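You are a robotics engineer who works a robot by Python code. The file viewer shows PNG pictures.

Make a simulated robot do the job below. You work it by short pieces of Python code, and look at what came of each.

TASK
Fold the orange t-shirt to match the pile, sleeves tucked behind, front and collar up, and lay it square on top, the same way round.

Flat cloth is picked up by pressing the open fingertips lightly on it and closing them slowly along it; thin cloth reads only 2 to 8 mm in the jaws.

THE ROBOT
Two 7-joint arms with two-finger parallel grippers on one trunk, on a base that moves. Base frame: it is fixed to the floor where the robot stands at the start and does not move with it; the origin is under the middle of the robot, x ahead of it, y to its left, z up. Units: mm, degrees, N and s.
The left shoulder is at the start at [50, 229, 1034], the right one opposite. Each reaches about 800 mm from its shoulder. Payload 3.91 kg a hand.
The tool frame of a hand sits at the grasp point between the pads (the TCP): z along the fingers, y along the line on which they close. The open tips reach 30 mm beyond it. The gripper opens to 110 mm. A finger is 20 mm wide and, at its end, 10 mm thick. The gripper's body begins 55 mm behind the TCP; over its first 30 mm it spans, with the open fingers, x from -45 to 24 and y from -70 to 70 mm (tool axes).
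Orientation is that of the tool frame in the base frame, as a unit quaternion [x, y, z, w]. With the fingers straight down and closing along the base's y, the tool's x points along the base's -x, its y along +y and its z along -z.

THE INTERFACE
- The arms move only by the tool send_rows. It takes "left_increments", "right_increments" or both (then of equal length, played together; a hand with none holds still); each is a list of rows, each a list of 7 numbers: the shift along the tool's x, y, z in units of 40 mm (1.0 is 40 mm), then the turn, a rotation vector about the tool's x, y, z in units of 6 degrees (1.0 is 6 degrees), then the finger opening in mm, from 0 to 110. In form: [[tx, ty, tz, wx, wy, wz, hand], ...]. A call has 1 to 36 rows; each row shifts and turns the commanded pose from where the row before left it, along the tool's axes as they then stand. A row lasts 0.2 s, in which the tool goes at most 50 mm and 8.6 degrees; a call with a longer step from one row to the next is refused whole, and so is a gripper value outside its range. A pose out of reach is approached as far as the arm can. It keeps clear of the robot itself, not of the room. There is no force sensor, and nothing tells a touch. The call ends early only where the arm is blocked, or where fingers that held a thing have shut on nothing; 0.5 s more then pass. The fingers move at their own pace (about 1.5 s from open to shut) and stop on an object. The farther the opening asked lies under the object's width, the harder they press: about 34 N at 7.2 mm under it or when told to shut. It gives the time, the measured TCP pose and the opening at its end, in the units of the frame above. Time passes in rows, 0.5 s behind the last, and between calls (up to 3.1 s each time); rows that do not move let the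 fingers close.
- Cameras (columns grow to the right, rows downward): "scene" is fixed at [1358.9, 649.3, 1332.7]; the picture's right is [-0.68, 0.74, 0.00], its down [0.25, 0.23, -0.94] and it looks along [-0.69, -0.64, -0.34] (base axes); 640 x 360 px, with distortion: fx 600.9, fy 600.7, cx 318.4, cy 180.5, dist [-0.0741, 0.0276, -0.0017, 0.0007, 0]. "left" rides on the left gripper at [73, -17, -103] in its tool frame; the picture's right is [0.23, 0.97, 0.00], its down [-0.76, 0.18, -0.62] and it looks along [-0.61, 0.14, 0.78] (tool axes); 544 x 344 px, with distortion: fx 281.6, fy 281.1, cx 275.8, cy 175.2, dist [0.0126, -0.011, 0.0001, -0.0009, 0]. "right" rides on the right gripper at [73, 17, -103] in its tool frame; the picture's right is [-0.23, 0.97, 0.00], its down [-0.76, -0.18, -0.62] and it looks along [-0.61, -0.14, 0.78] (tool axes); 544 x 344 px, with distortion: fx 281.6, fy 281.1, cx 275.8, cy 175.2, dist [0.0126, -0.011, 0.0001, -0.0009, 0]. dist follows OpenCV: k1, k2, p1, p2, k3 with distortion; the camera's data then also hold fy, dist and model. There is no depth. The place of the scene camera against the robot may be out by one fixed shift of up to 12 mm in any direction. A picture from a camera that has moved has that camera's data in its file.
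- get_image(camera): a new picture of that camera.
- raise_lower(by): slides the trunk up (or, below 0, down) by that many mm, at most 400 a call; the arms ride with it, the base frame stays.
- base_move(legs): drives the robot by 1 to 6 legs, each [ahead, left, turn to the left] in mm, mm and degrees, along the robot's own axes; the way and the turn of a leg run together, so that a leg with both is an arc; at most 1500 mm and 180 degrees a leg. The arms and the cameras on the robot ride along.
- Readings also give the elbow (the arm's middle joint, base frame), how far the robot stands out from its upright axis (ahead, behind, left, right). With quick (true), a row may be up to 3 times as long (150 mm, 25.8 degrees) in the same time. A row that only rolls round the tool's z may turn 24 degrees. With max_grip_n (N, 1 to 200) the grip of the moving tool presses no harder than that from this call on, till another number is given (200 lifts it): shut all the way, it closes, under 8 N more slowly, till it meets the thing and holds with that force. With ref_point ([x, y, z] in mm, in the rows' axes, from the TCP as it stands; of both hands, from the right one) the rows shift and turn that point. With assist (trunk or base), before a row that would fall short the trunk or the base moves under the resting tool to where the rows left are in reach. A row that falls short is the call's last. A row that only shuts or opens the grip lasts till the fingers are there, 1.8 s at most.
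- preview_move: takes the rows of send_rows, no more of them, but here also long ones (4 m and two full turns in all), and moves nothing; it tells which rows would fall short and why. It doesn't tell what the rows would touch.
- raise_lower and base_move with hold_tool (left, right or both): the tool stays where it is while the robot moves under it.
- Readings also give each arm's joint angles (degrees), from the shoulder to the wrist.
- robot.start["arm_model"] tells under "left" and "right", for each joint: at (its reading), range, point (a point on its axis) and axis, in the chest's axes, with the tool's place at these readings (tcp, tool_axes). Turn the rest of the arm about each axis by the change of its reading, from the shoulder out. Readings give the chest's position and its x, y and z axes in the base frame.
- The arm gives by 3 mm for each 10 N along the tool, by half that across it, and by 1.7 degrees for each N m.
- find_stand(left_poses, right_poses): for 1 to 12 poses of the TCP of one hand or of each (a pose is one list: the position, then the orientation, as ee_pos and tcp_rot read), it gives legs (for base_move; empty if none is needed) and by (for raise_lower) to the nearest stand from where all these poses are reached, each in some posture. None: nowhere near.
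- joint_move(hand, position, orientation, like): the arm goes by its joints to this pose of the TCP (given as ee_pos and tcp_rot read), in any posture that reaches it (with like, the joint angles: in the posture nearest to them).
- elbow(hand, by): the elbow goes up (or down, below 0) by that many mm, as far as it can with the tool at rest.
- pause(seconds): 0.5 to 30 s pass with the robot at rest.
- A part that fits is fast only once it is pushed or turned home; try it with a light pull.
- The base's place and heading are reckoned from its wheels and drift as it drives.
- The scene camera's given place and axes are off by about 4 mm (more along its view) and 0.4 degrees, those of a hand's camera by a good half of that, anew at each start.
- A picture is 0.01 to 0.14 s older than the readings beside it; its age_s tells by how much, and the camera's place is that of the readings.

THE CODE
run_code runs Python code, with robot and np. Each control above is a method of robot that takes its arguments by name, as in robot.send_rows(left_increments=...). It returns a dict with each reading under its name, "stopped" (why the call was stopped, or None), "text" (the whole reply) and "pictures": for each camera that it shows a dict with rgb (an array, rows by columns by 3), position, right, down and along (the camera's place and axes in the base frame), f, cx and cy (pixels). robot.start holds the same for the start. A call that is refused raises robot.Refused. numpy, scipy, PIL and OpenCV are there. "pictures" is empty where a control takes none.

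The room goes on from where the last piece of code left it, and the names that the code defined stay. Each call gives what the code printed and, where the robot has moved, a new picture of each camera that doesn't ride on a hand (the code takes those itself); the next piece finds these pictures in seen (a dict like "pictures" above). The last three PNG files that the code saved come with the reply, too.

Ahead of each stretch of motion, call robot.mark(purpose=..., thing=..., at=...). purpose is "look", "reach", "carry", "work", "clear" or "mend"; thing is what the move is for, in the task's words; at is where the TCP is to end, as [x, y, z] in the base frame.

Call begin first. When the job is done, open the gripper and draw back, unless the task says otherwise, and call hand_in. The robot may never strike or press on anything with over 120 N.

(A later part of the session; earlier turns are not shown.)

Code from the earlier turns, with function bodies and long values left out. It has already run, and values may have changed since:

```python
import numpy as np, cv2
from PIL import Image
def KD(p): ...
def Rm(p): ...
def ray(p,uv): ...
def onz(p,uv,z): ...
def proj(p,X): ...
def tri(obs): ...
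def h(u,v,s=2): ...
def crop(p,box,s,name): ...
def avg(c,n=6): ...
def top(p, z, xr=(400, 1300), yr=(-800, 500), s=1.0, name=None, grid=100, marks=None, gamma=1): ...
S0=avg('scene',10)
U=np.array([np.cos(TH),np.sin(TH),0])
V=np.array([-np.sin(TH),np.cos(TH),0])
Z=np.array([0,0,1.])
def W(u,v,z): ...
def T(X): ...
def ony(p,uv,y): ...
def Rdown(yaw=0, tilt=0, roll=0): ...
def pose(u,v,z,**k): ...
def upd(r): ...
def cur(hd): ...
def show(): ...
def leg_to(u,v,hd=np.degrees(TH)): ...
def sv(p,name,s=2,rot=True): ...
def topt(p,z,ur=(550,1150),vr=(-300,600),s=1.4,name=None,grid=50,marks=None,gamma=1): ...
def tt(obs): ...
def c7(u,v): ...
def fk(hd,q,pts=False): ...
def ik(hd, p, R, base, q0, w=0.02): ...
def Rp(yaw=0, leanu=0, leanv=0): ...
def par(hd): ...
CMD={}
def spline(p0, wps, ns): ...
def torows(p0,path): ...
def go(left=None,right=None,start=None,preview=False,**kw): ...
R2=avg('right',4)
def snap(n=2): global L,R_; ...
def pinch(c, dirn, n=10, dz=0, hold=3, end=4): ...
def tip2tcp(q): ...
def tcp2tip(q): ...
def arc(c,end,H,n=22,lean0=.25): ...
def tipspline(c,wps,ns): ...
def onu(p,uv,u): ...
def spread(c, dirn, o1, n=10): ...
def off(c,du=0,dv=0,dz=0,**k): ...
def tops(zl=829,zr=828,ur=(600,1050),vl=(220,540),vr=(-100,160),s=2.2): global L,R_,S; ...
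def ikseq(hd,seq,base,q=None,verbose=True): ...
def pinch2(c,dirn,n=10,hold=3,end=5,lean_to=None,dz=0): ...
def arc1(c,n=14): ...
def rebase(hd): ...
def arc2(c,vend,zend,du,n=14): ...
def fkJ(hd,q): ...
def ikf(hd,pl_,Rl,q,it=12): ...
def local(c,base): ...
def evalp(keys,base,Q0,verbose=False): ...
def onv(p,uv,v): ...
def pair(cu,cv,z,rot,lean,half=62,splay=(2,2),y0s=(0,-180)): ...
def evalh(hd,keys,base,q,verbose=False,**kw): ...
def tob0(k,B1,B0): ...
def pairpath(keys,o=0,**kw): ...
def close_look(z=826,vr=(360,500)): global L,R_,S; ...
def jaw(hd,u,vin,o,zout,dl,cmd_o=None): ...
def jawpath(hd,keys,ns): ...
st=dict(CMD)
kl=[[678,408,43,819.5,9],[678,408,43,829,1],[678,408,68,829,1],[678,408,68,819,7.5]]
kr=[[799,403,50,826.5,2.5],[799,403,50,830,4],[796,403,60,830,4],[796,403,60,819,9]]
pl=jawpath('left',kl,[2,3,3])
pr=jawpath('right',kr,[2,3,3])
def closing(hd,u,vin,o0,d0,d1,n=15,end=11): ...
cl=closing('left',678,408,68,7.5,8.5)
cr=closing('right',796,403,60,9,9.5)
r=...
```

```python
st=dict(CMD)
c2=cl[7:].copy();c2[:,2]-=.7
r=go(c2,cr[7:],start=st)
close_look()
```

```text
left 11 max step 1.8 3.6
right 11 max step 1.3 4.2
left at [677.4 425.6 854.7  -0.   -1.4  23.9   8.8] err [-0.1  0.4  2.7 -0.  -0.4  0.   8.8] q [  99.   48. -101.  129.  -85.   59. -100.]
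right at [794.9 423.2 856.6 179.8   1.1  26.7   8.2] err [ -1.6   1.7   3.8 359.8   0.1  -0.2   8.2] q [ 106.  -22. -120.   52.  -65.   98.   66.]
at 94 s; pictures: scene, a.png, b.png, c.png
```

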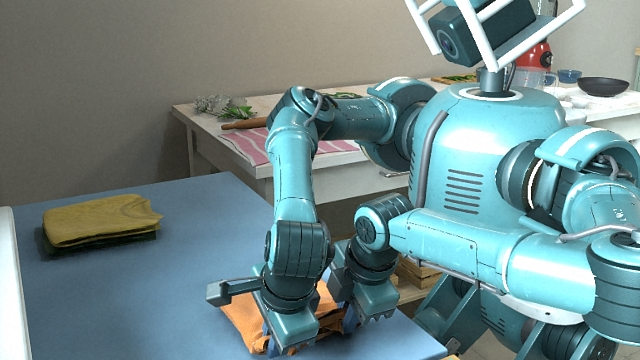

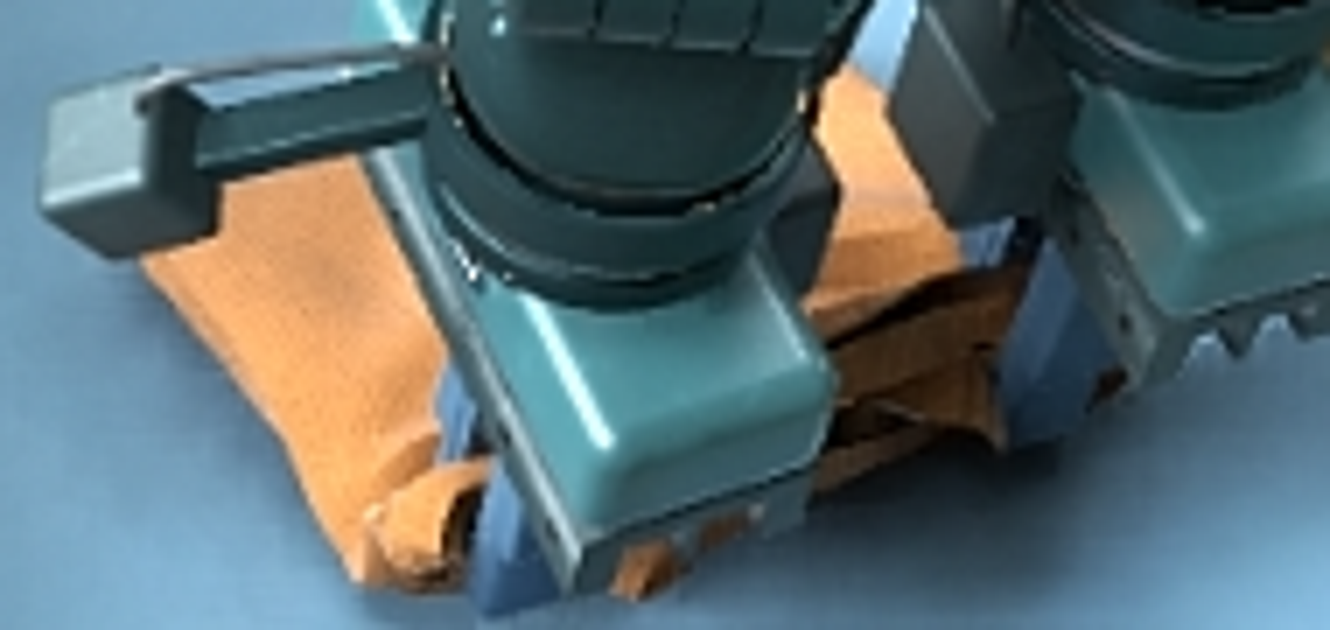

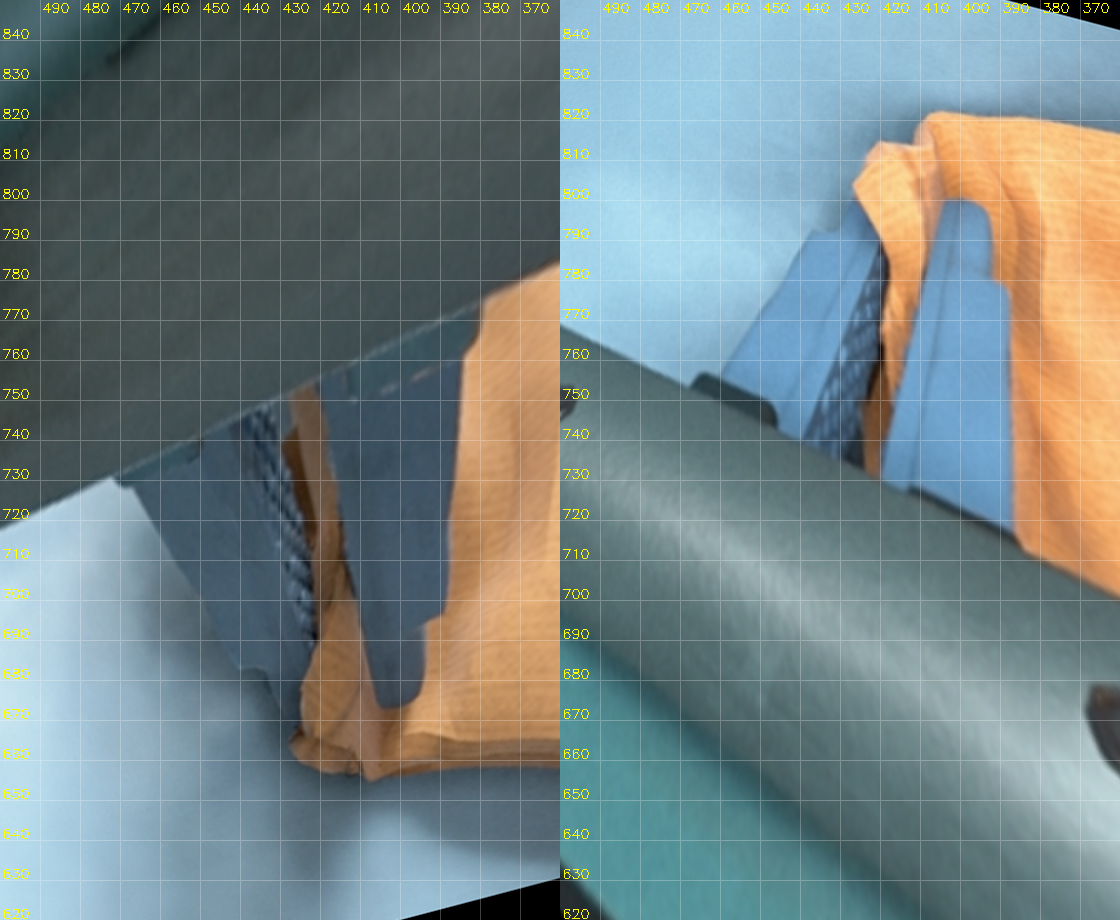

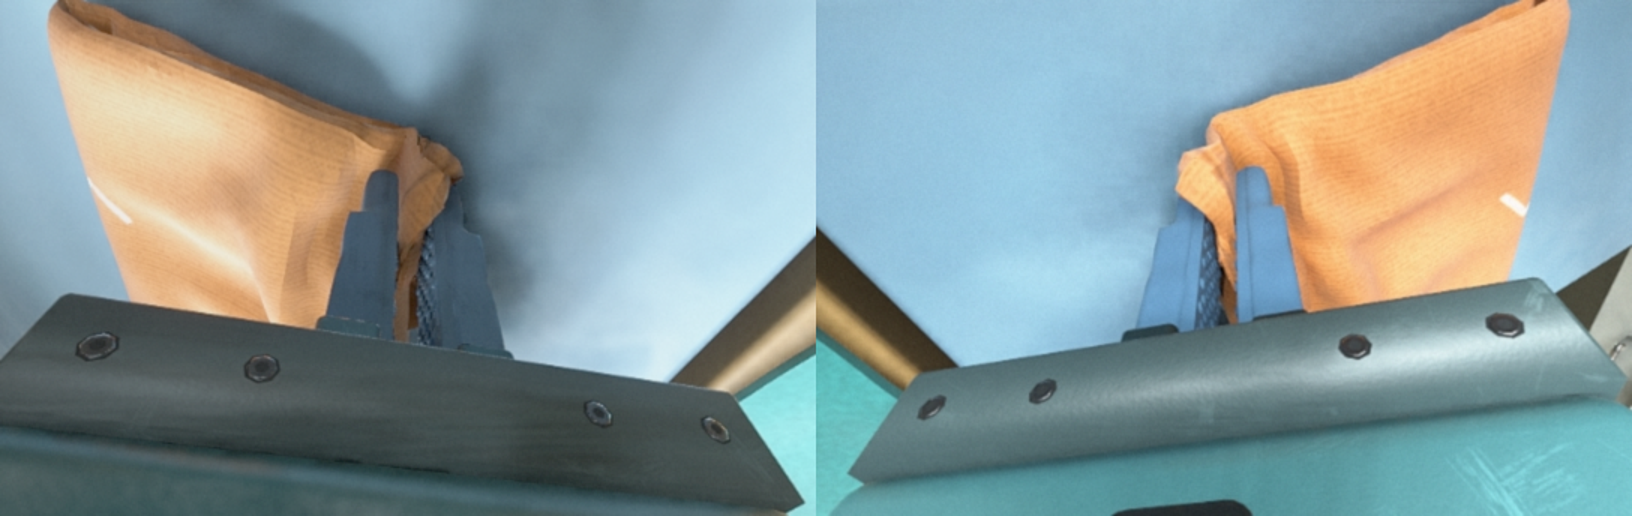

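```python
st=dict(CMD);a=tcp2tip(st['left']);b=tcp2tip(st['right']);print(a,b)
HALF=60.5
K=spline([736.5,411,825,0,25],[[737,398,880,0,20],[738,355,955,0,8],[740,310,1010,-4,0]],[5,5,6])
pl,pr=pairpath([tuple(k) for k in K],half=HALF,splay=(1.5,1.5))
p0l,p0r=pairpath([(736.5,411,825,0,25)],half=HALF,splay=(1.5,1.5))
w=np.linspace(1,0,len(K)+1)[1:,None]
dl=st['left']-p0l[0];dr=st['right']-p0r[0];print(dl,dr)
pl=pl+w*dl;pr=pr+w*dr
r=go(pl,pr,start=st,preview=True)
if 'every row' in r['text']:
    robot.mark(purpose='carry',thing='folded orange t-shirt, onto the pile',at=list(W(855,-63,890)))
    r=go(pl,pr,start=st);KEY=K[-1]
    L21,R21=snap();S21=avg('scene',5);crop(S21,(170,130,390,360),5,'c.png')
```

```text
[678.  413.  824.6   0.   -1.   23.9   0. ] [ 796.   407.9  826.  -180.     1.    26.9    0. ]
[ 2.3  1.5 -0.2 -0.7  0.7 -1.1  0. ] [-1.3 -2.2  0.6  0.7 -0.7  1.9  0. ]
left 16 max step 20.3 2.7
right 16 max step 20.1 2.9
every row is in reach
left 16 max step 20.3 2.7
right 16 max step 20.1 2.9
left at [ 679.2  314.  1040.4   -4.2   -1.8    0.2    8.2] err [ 0.3 -0.2  0.4 -0.2 -0.3  0.1  8.2] q [123.  10. -89.  97. -58.  93. -97.]
right at [ 800.5  305.3 1040.6  176.     1.7    0.     7.5] err [ -0.6  -0.4   0.6 360.    0.2   0.1   7.5] q [ 124.   16. -103.   78.  -56.   95.   64.]
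at 98 s; pictures: scene, a.png, b.png, c.png
```

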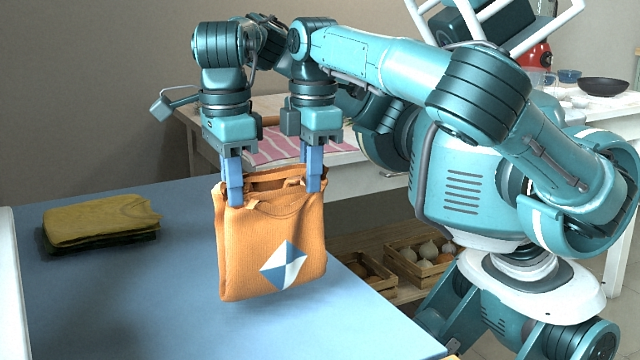

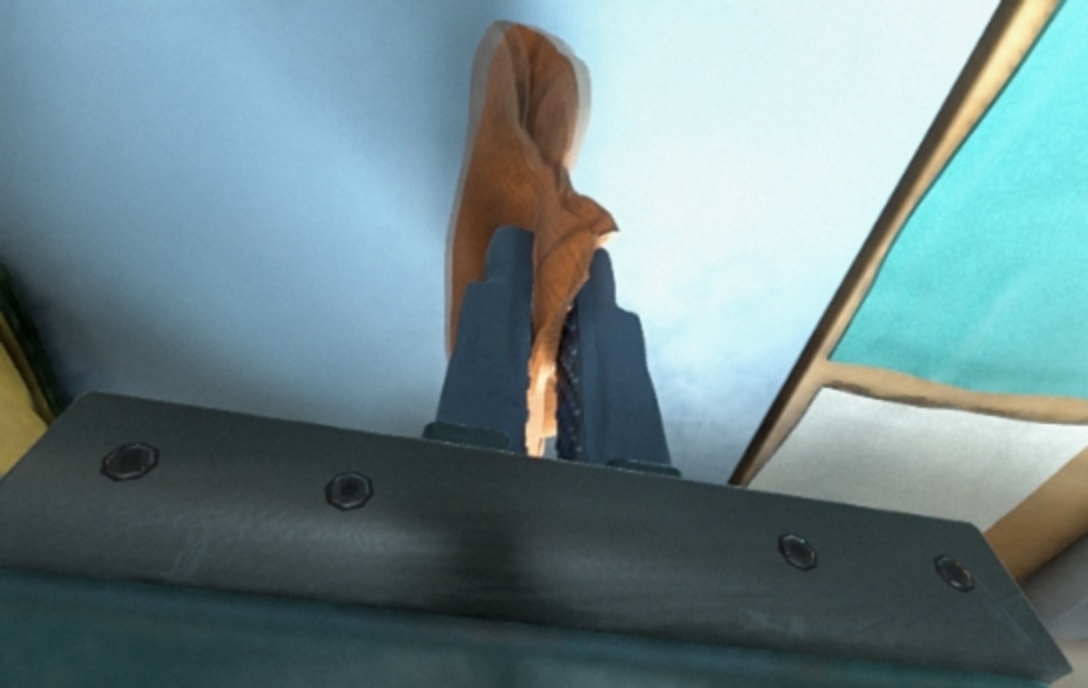

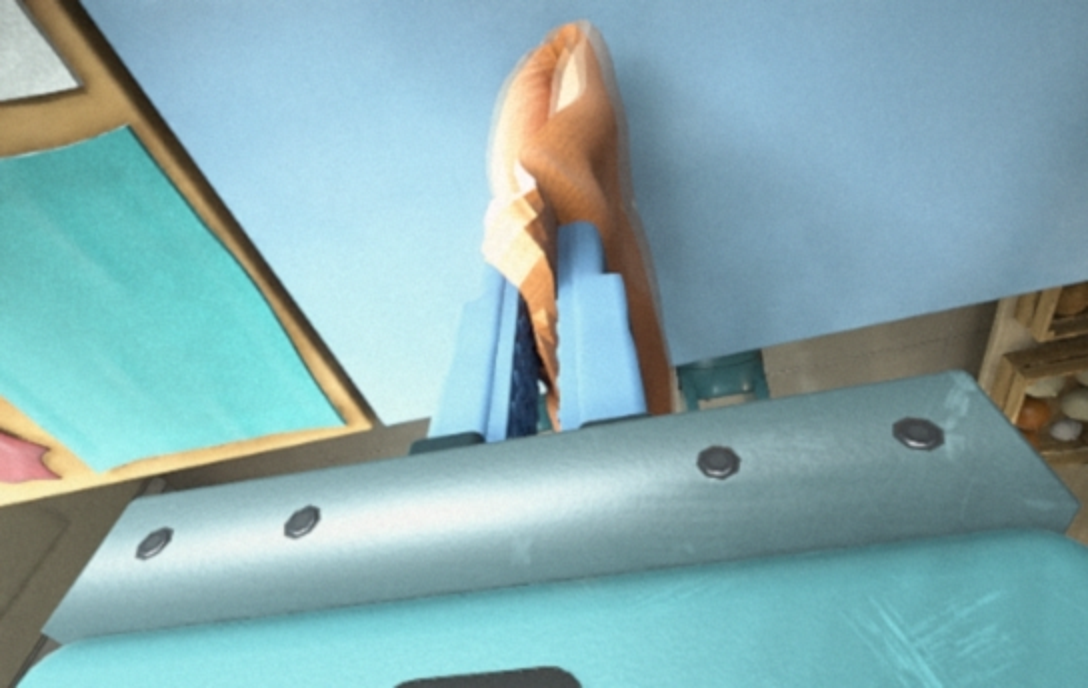

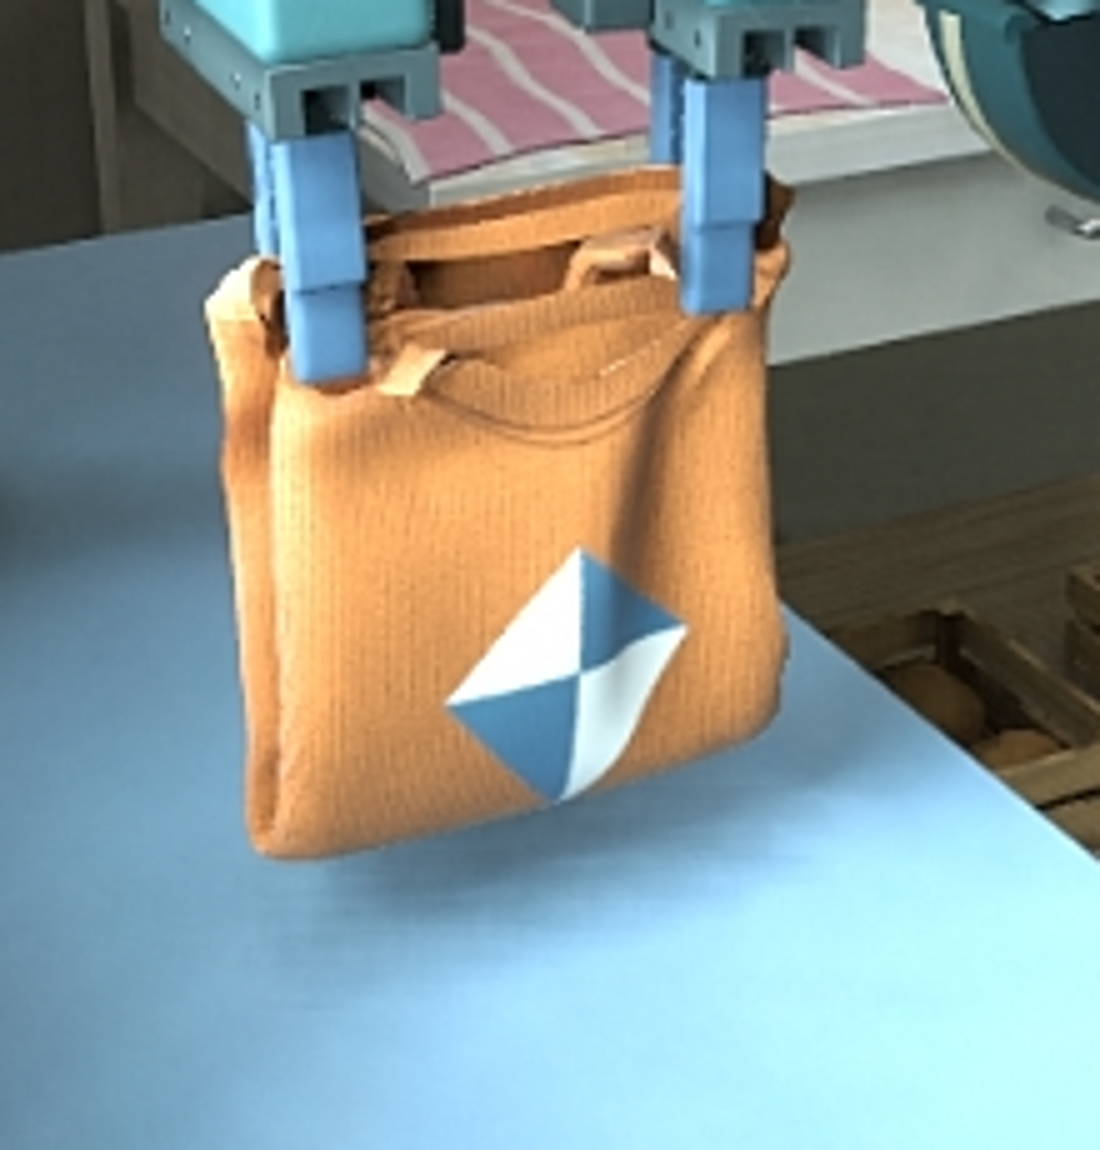

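```python
def vplane(p,o,e,ar,zr,s=3.5,name=None,grid=25):
    # vertical plane through o (u,v) along e (u,v)
    aa=ar[0]+np.arange(int((ar[1]-ar[0])*s))/s;zz=zr[1]-np.arange(int((zr[1]-zr[0])*s))/s
    Zg,Ag=np.meshgrid(zz,aa,indexing='ij')
    X=(o[0]+Ag.ravel()*e[0])[:,None]*U+(o[1]+Ag.ravel()*e[1])[:,None]*V+Zg.ravel()[:,None]*Z
    uv=proj(p,X).astype(np.float32)
    im=cv2.remap(p['rgb'],uv[:,0].reshape(Zg.shape),uv[:,1].reshape(Zg.shape),cv2.INTER_CUBIC);ov=im.copy()
    for z in range(int(np.ceil(zr[0]/grid)*grid),zr[1],grid):
        r=int(round((zr[1]-z)*s));cv2.line(ov,(0,r),(im.shape[1],r),(255,255,255),1)
        for I in(im,ov):cv2.putText(I,str(z),(2,r-2),0,.45,(255,255,0),1)
    for a in range(int(np.ceil(ar[0]/grid)*grid),ar[1],grid):
        c=int(round((a-ar[0])*s));cv2.line(ov,(c,0),(c,im.shape[0]),(255,255,255),1)
        for I in(im,ov):cv2.putText(I,str(a),(c+2,12),0,.45,(255,255,0),1)
    im=cv2.addWeighted(im,.75,ov,.25,0)
    if name:Image.fromarray(im).save(name)
    return im
S21=avg('scene',8)
vplane(S21,(740,322),(-np.cos(np.radians(4)),np.sin(np.radians(4))),(-130,130),(810,1090),name='a.png')
crop(S21,(200,150,345,235),9,'b.png')
show()
```

```text
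left uvz [ 679.2  314.  1040.4] yaw,tilt,roll [-4.2  1.8 -0.1] open 8.2 q [123.4, 10.2, -88.7, 96.7, -58.3, 92.6, -96.7] elb [ 644.1  613.1 1203.9]
right uvz [ 800.5  305.3 1040.6] yaw,tilt,roll [176.    1.7   0.1] open 7.5 q [123.8, 15.8, -102.9, 78.4, -56.2, 94.8, 64.4] elb [ 643.4   54.2 1199. ]
base [335.5 346.2] -19.6 chest 1033.7 stopped None t 97.3 [560.0, 300.0, 310.0, 360.0]
at 98 s; pictures: a.png, b.png
```

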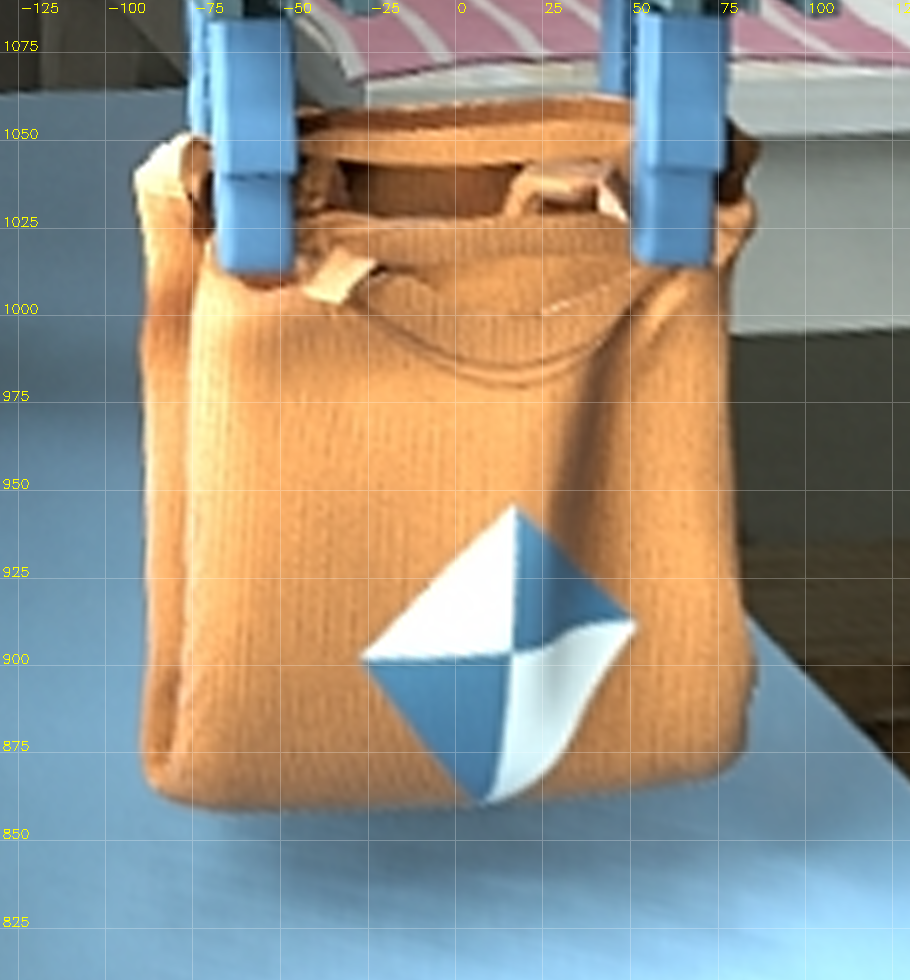

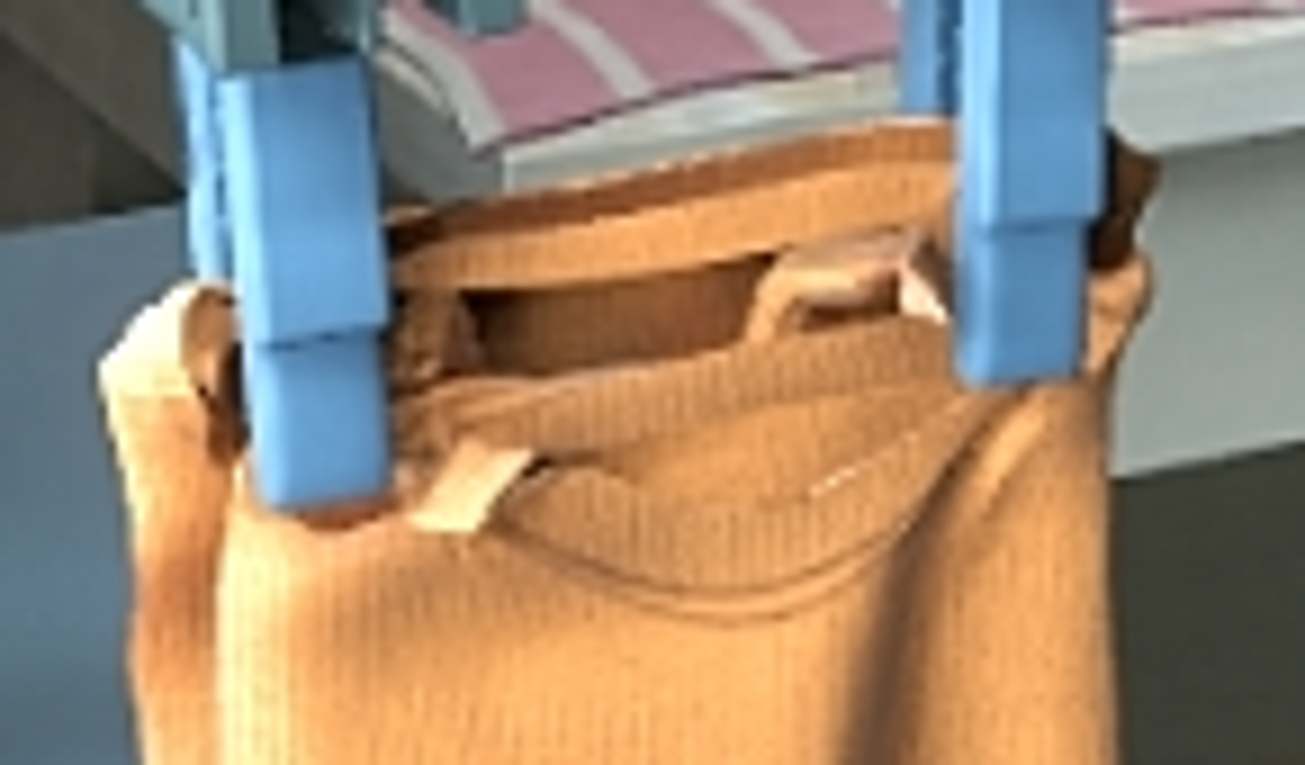

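```python
st=dict(CMD)
K=spline(KEY,[[790,335,1050,-31,-24],[868,395,1062,-66,-58]],[10,12])
pl,pr=pairpath([tuple(k) for k in K],half=HALF,splay=(1.5,1.5))
r=go(pl,pr,start=st,preview=True)
if 'every row' in r['text']:
    r=go(pl,pr,start=st);KEY=K[-1];show()
    L22,R22=snap();S22=avg('scene',3);crop(S22,(0,60,300,360),3,'c.png')
```

```text
left 22 max step 13.6 5.4
right 22 max step 7.3 5.4
every row is in reach
left 22 max step 13.6 5.4
right 22 max step 7.3 5.4
left at [ 819.9  441.3 1078.   -76.9  -56.1  -18.5    8. ] err [ 0.1  0.7  0.1 -0.1 -0.2  0.2  8. ] q [ 139.   19. -113.  112. -104.   87. -160.]
right at [ 868.4  329.3 1078.3  103.5  -55.3  -21.6    7.5] err [ -1.3   0.6   0.4 360.1  -0.1  -0.    7.5] q [ 136.   27. -117.  108. -108.   42.  163.]
left uvz [ 819.9  441.3 1078. ] yaw,tilt,roll [-67.5   0.9  58.1] open 8.0 q [139.4, 18.6, -113.3, 112.1, -103.9, 87.4, -159.8] elb [ 586.9  659.6 1256. ]
right uvz [ 868.4  329.3 1078.3] yaw,tilt,roll [115.4   0.7 -58.1] open 7.5 q [136.4, 27.0, -117.3, 108.0, -107.6, 42.1, 163.3] elb [ 591.4   -4.9 1233. ]
base [335.5 346.2] -19.6 chest 1033.4 stopped None t 103.3 [560.0, 300.0, 370.0, 420.0]
at 104 s; pictures: scene, a.png, b.png, c.png
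```

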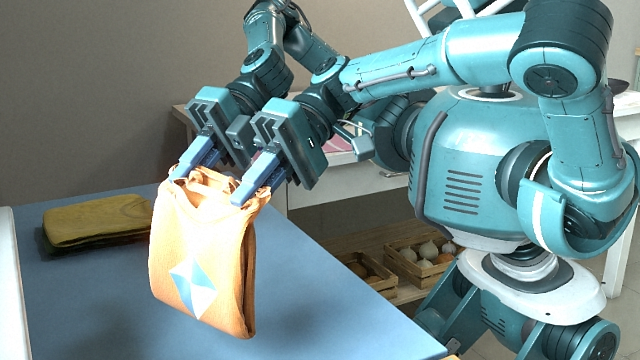

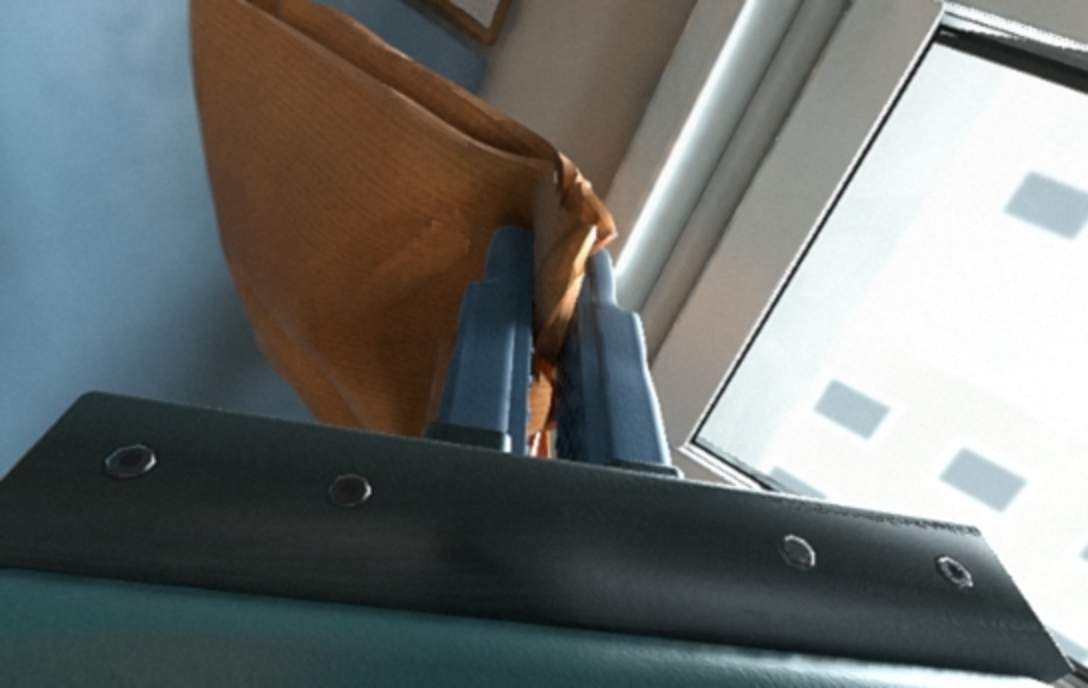

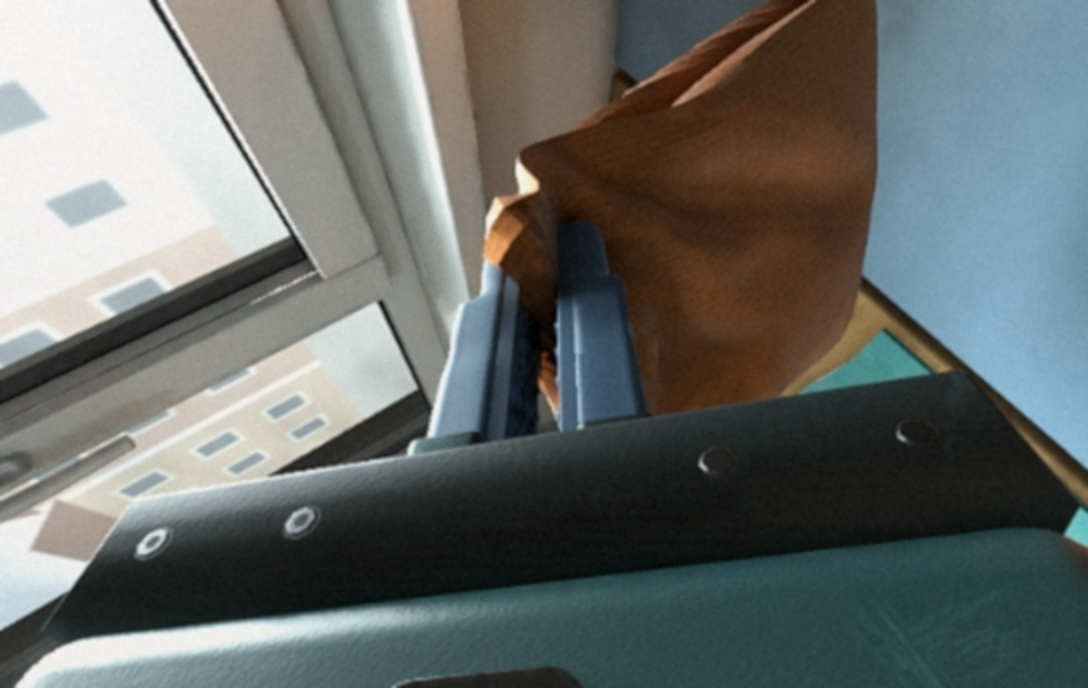

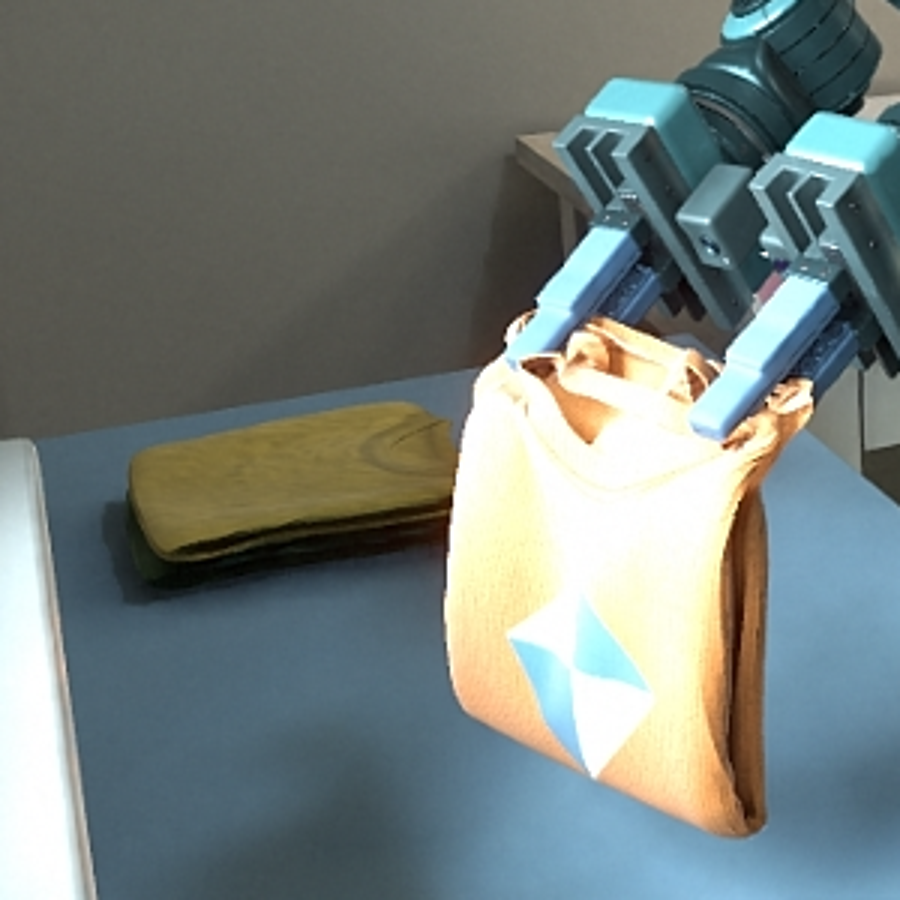

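```python
lg=leg_to(390,140,-43.7);print(lg)
r=upd(robot.base_move(legs=[lg]));show()
L23,R23=snap();S23=avg('scene',3);crop(S23,(0,60,300,300),4,'c.png')
```

```text
[96.67436090751961, -191.84033040388786, -24.1]
left uvz [ 870.4   27.7 1077.9] yaw,tilt,roll [-91.9   1.1  58.1] open 8.0 q [139.4, 18.6, -113.3, 112.1, -103.9, 87.4, -159.7] elb [ 747.9  322.9 1256. ]
right uvz [ 868.5  -94.7 1078.6] yaw,tilt,roll [ 91.    0.6 -58.1] open 7.5 q [136.4, 27.2, -117.3, 108.0, -107.7, 42.0, 163.2] elb [ 477.9 -284.8 1232.9]
base [394.7 143.3] -43.8 chest 1033.4 stopped None t 106.3 [560.0, 300.0, 370.0, 420.0]
at 106 s; pictures: scene, a.png, b.png, c.png
```

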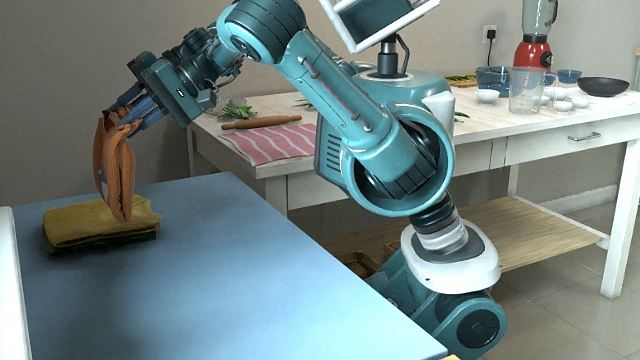

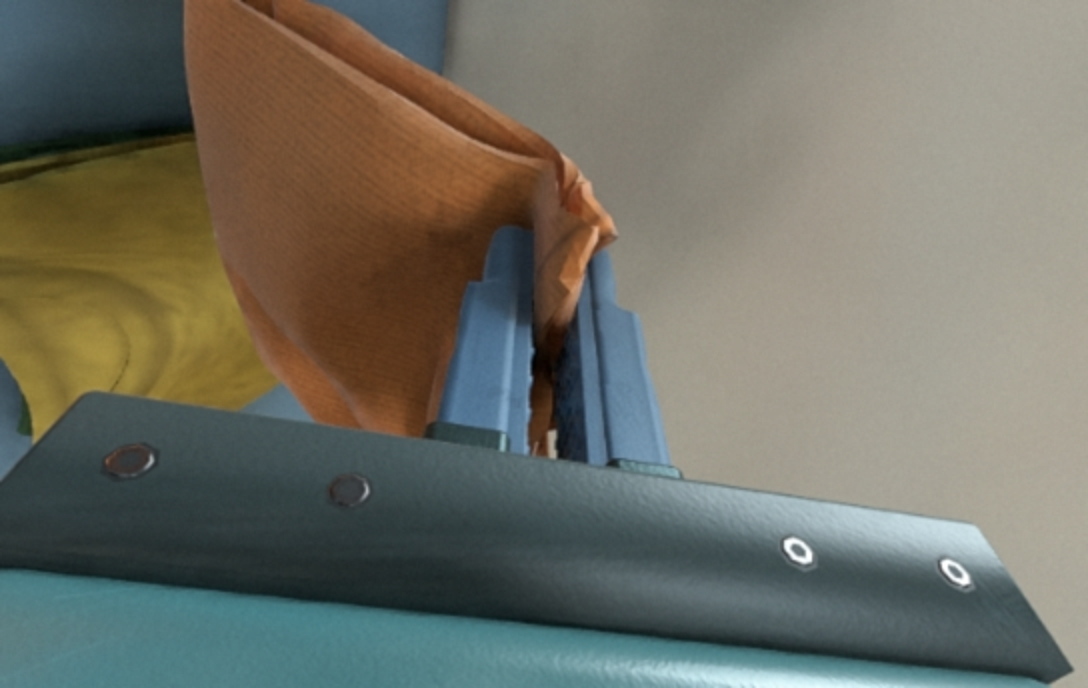

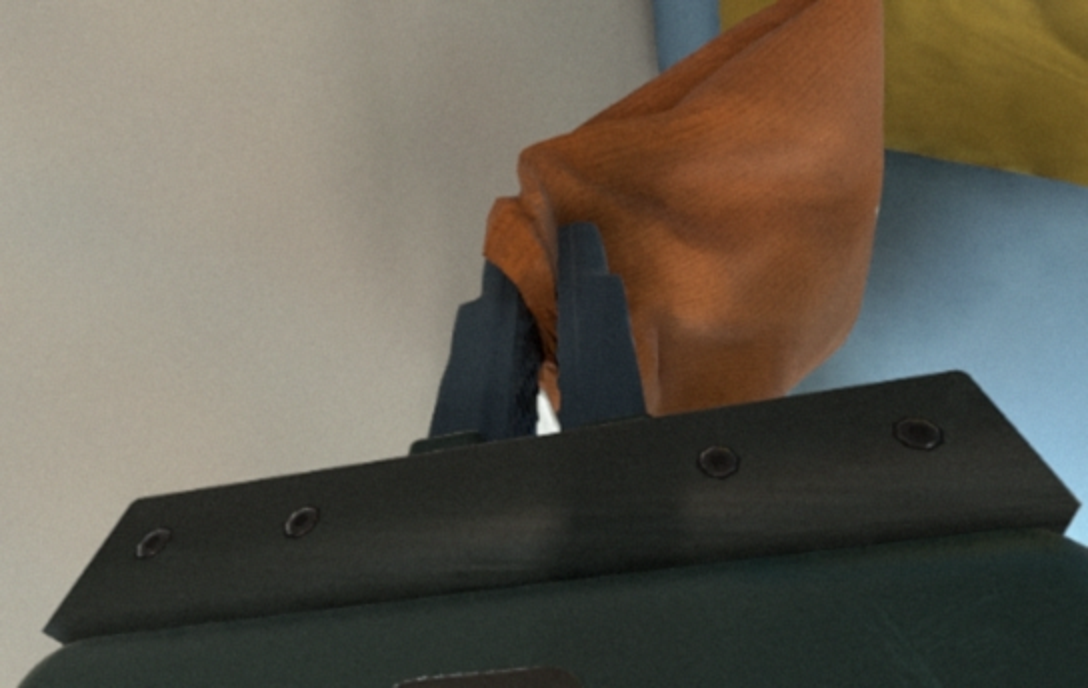

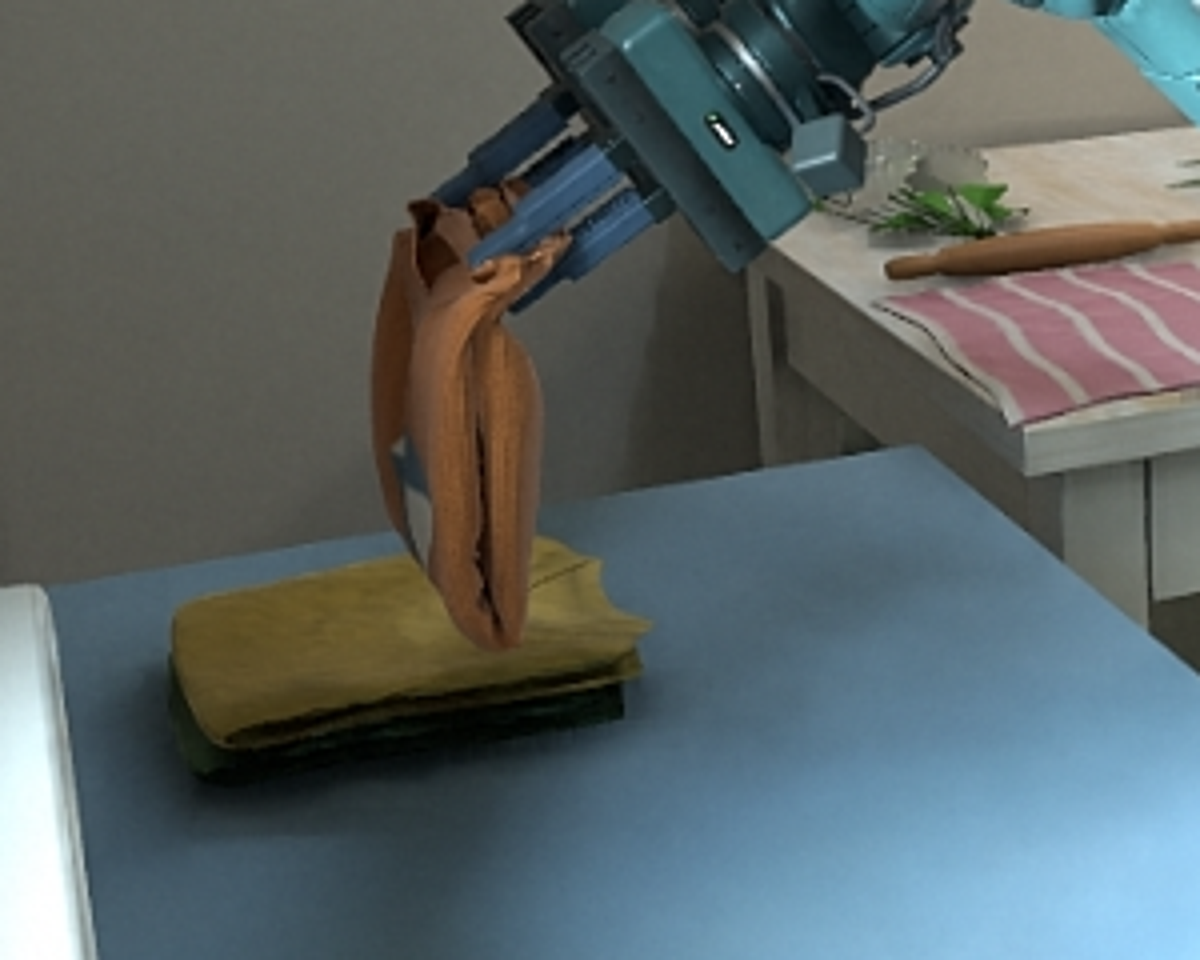

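```python
a=topt(L23,851,ur=(760,1150),vr=(-280,40),s=2.2,grid=25,gamma=.7);b=topt(R23,851,ur=(760,1150),vr=(-280,40),s=2.2,grid=25,gamma=.7)
Image.fromarray(np.hstack([a,b])).save('a.png')
print(T(L23['position']),T(R23['position']))
for hd in('left','right'): rebase(hd);print(tcp2tip(CMD[hd]))
vplane(S23,(0,52),(-1,0),(-1100,-760),(800,1130),s=2.8,name='b.png')
a=topt(R2,851,ur=(760,1150),vr=(-280,40),s=2.2,grid=25,gamma=.7);b=topt(S0,851,ur=(760,1150),vr=(-280,40),s=2.2,grid=25,gamma=.7)
Image.fromarray(np.hstack([a,b])).save('c.png')
```

```text
[ 776.5  104.9 1116.4] [ 773.9 -169.7 1117. ]
[ 895.8   26.6 1062.   -90.1  -58.     2.2    0. ]
[ 893.9  -94.1 1062.8 -270.   -58.1   -1.2    0. ]
at 106 s; pictures: a.png, b.png, c.png
```

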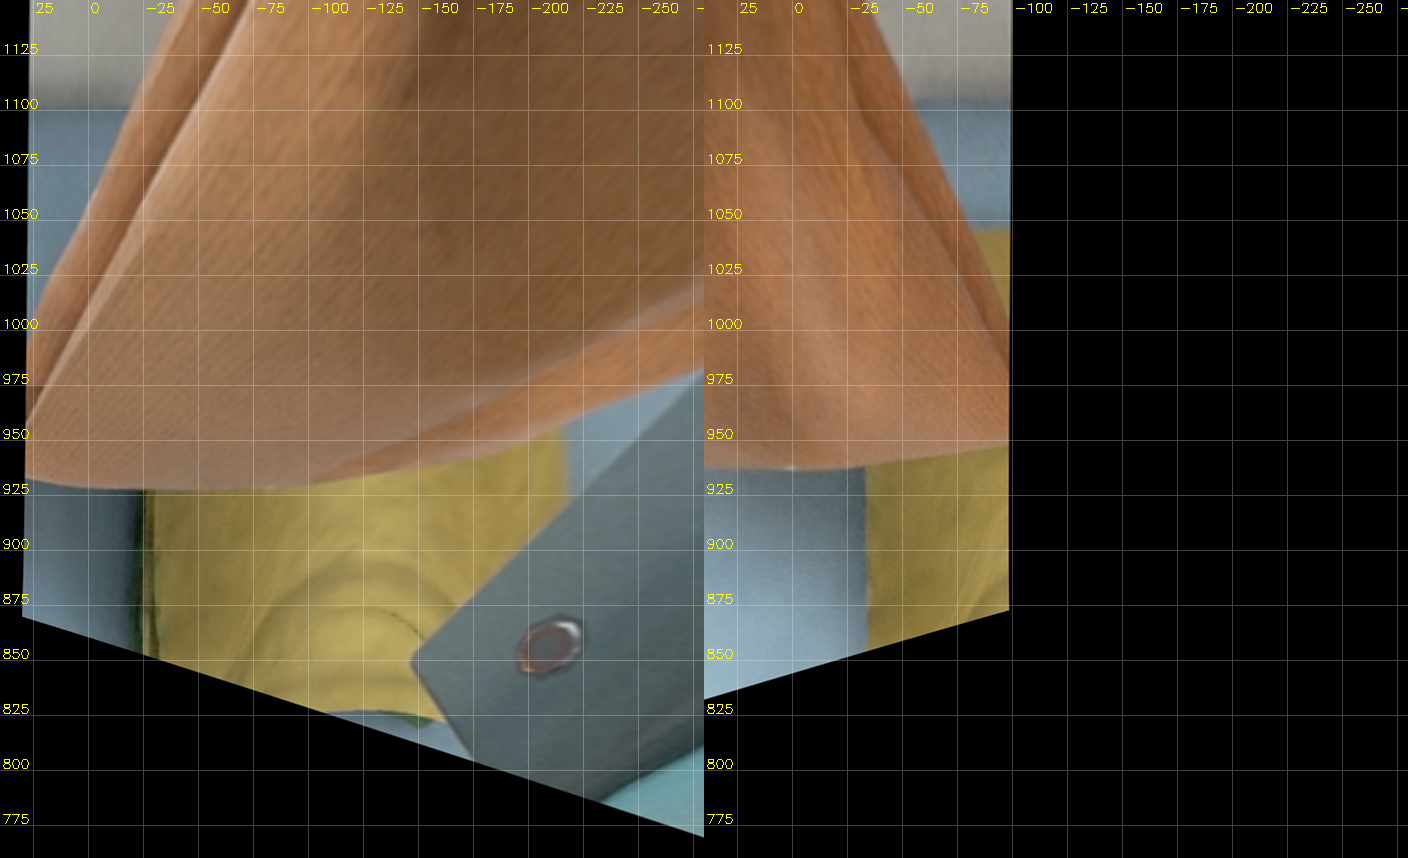

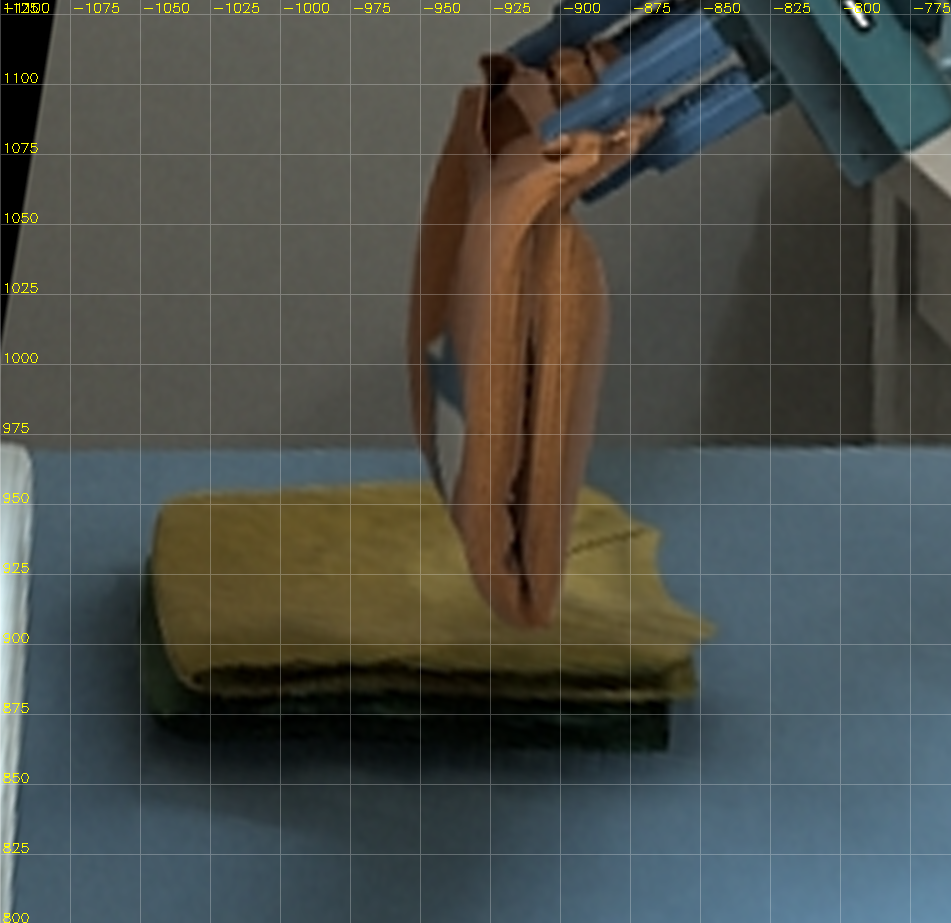

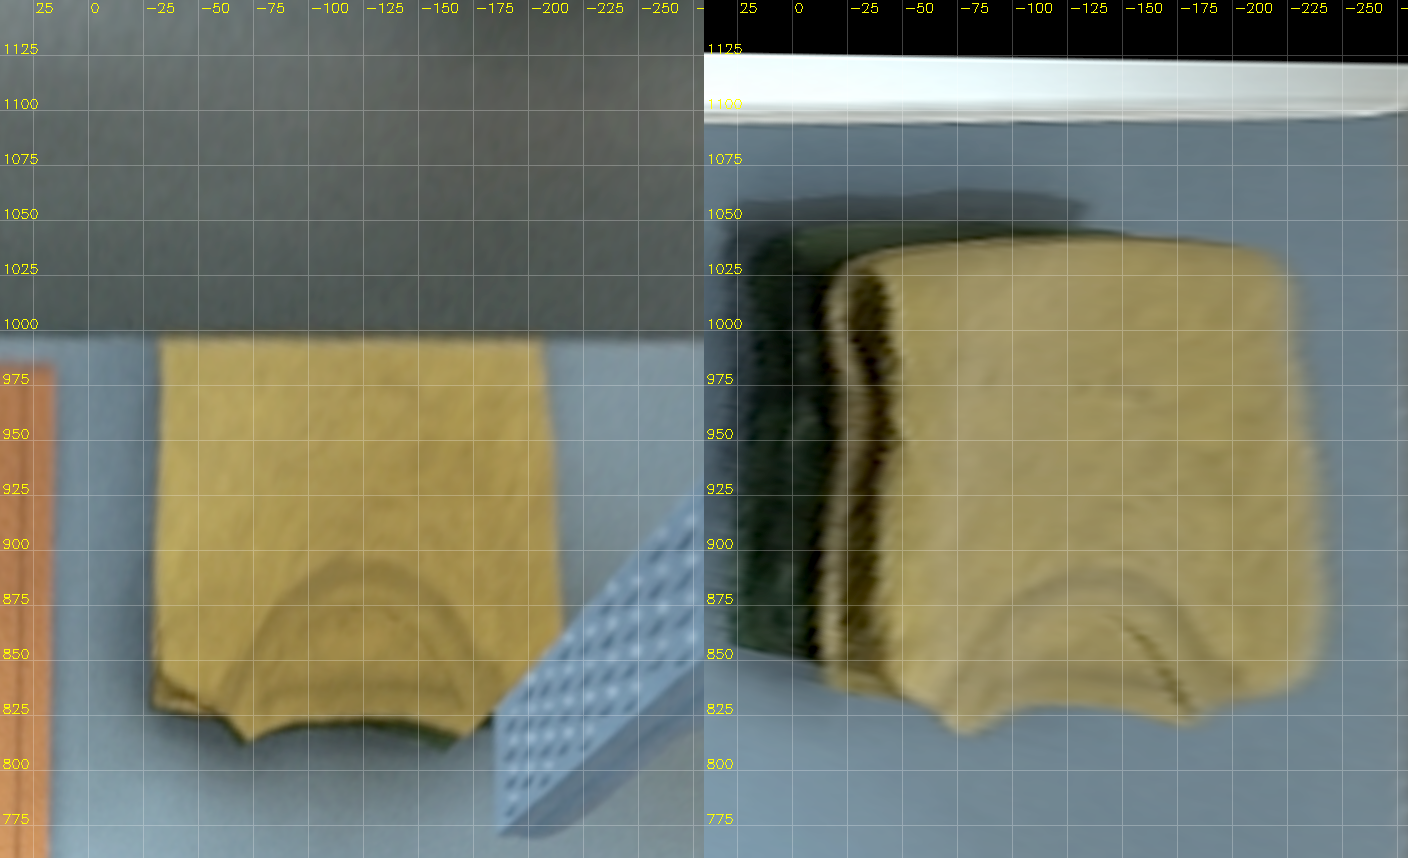

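```python
st=dict(CMD)
KEY=np.array([894.8,-33.7,1062.4,-90.9,-58])
def pp(K,st,o=0):
    pl,pr=pairpath([tuple(k) for k in K],o=o,half=HALF,splay=(1.5,1.5))
    p0l,p0r=pairpath([tuple(KEY)],o=o,half=HALF,splay=(1.5,1.5))
    w=np.linspace(1,0,len(K)+1)[1:,None]
    dl=st['left']-p0l[0];dr=st['right']-p0r[0];dl[6]=dr[6]=0;print(dl,dr)
    return pl+w*dl,pr+w*dr
K1=spline(KEY,[[985,-108,1058,-90,-62],[1023,-122,1032,-90,-64],[1023,-122,1012,-90,-64]],[8,5,4])
K2=spline(K1[-1],[[950,-122,1000,-90,-60],[892,-122,948,-90,-57],[870,-122,873,-90,-55]],[6,6,6])
pl,pr=pp(np.vstack([K1,K2]),st)
r=go(pl,pr,start=st,preview=True)
if 'every row' in r['text']:
    pl,pr=pp(K1,st)
    r=go(pl,pr,start=st);KEY=K1[-1];show()
    L24=avg('left',2);R24=avg('right',2);S24=avg('scene',4)
    vplane(S24,(0,-35),(-1,0),(-1120,-760),(800,1100),s=3,name='b.png')
    Image.fromarray(np.hstack([L24['rgb'],R24['rgb']])).resize((1632,516),Image.BICUBIC).save('a.png')
```

```text
[ 0.1 -0.2 -0.4  0.3 -0.  -0.1  0. ] [ 0.  -0.1  0.3  0.4 -0.1 -0.4  0. ]
left 35 max step 19.6 0.9
right 35 max step 19.9 0.9
every row is in reach
[ 0.1 -0.2 -0.4  0.3 -0.  -0.1  0. ] [ 0.  -0.1  0.3  0.4 -0.1 -0.4  0. ]
left 17 max step 19.6 0.7
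right 17 max step 19.9 0.7
left at [ 996.   -60.6 1025.   -90.   -64.2    1.5    8. ] err [-0.   0.1 -0.1 -0.  -0.2  0.   8. ] q [ 123.    5. -122.   81. -118.   75. -165.]
right at [ 996.  -184.3 1024.7   90.1  -63.8   -1.5    7.5] err [ -0.   -1.   -0.4 360.1   0.2   0.    7.5] q [ 116.   23. -117.   79. -112.   26.  147.]
left uvz [ 996.   -60.6 1025. ] yaw,tilt,roll [-91.4   0.6  64.2] open 8.0 q [122.7, 4.7, -122.4, 80.8, -118.2, 75.2, -165.4] elb [ 779.2  229.2 1192. ]
right uvz [ 996.  -184.3 1024.7] yaw,tilt,roll [ 91.4   0.6 -63.8] open 7.5 q [115.9, 22.8, -117.2, 78.6, -112.2, 26.1, 146.8] elb [ 546.4 -292.  1153.1]
base [394.8 143.1] -43.8 chest 1033.4 stopped None t 110.1 [710.0, 300.0, 300.0, 410.0]
at 110 s; pictures: scene, b.png, a.png
```

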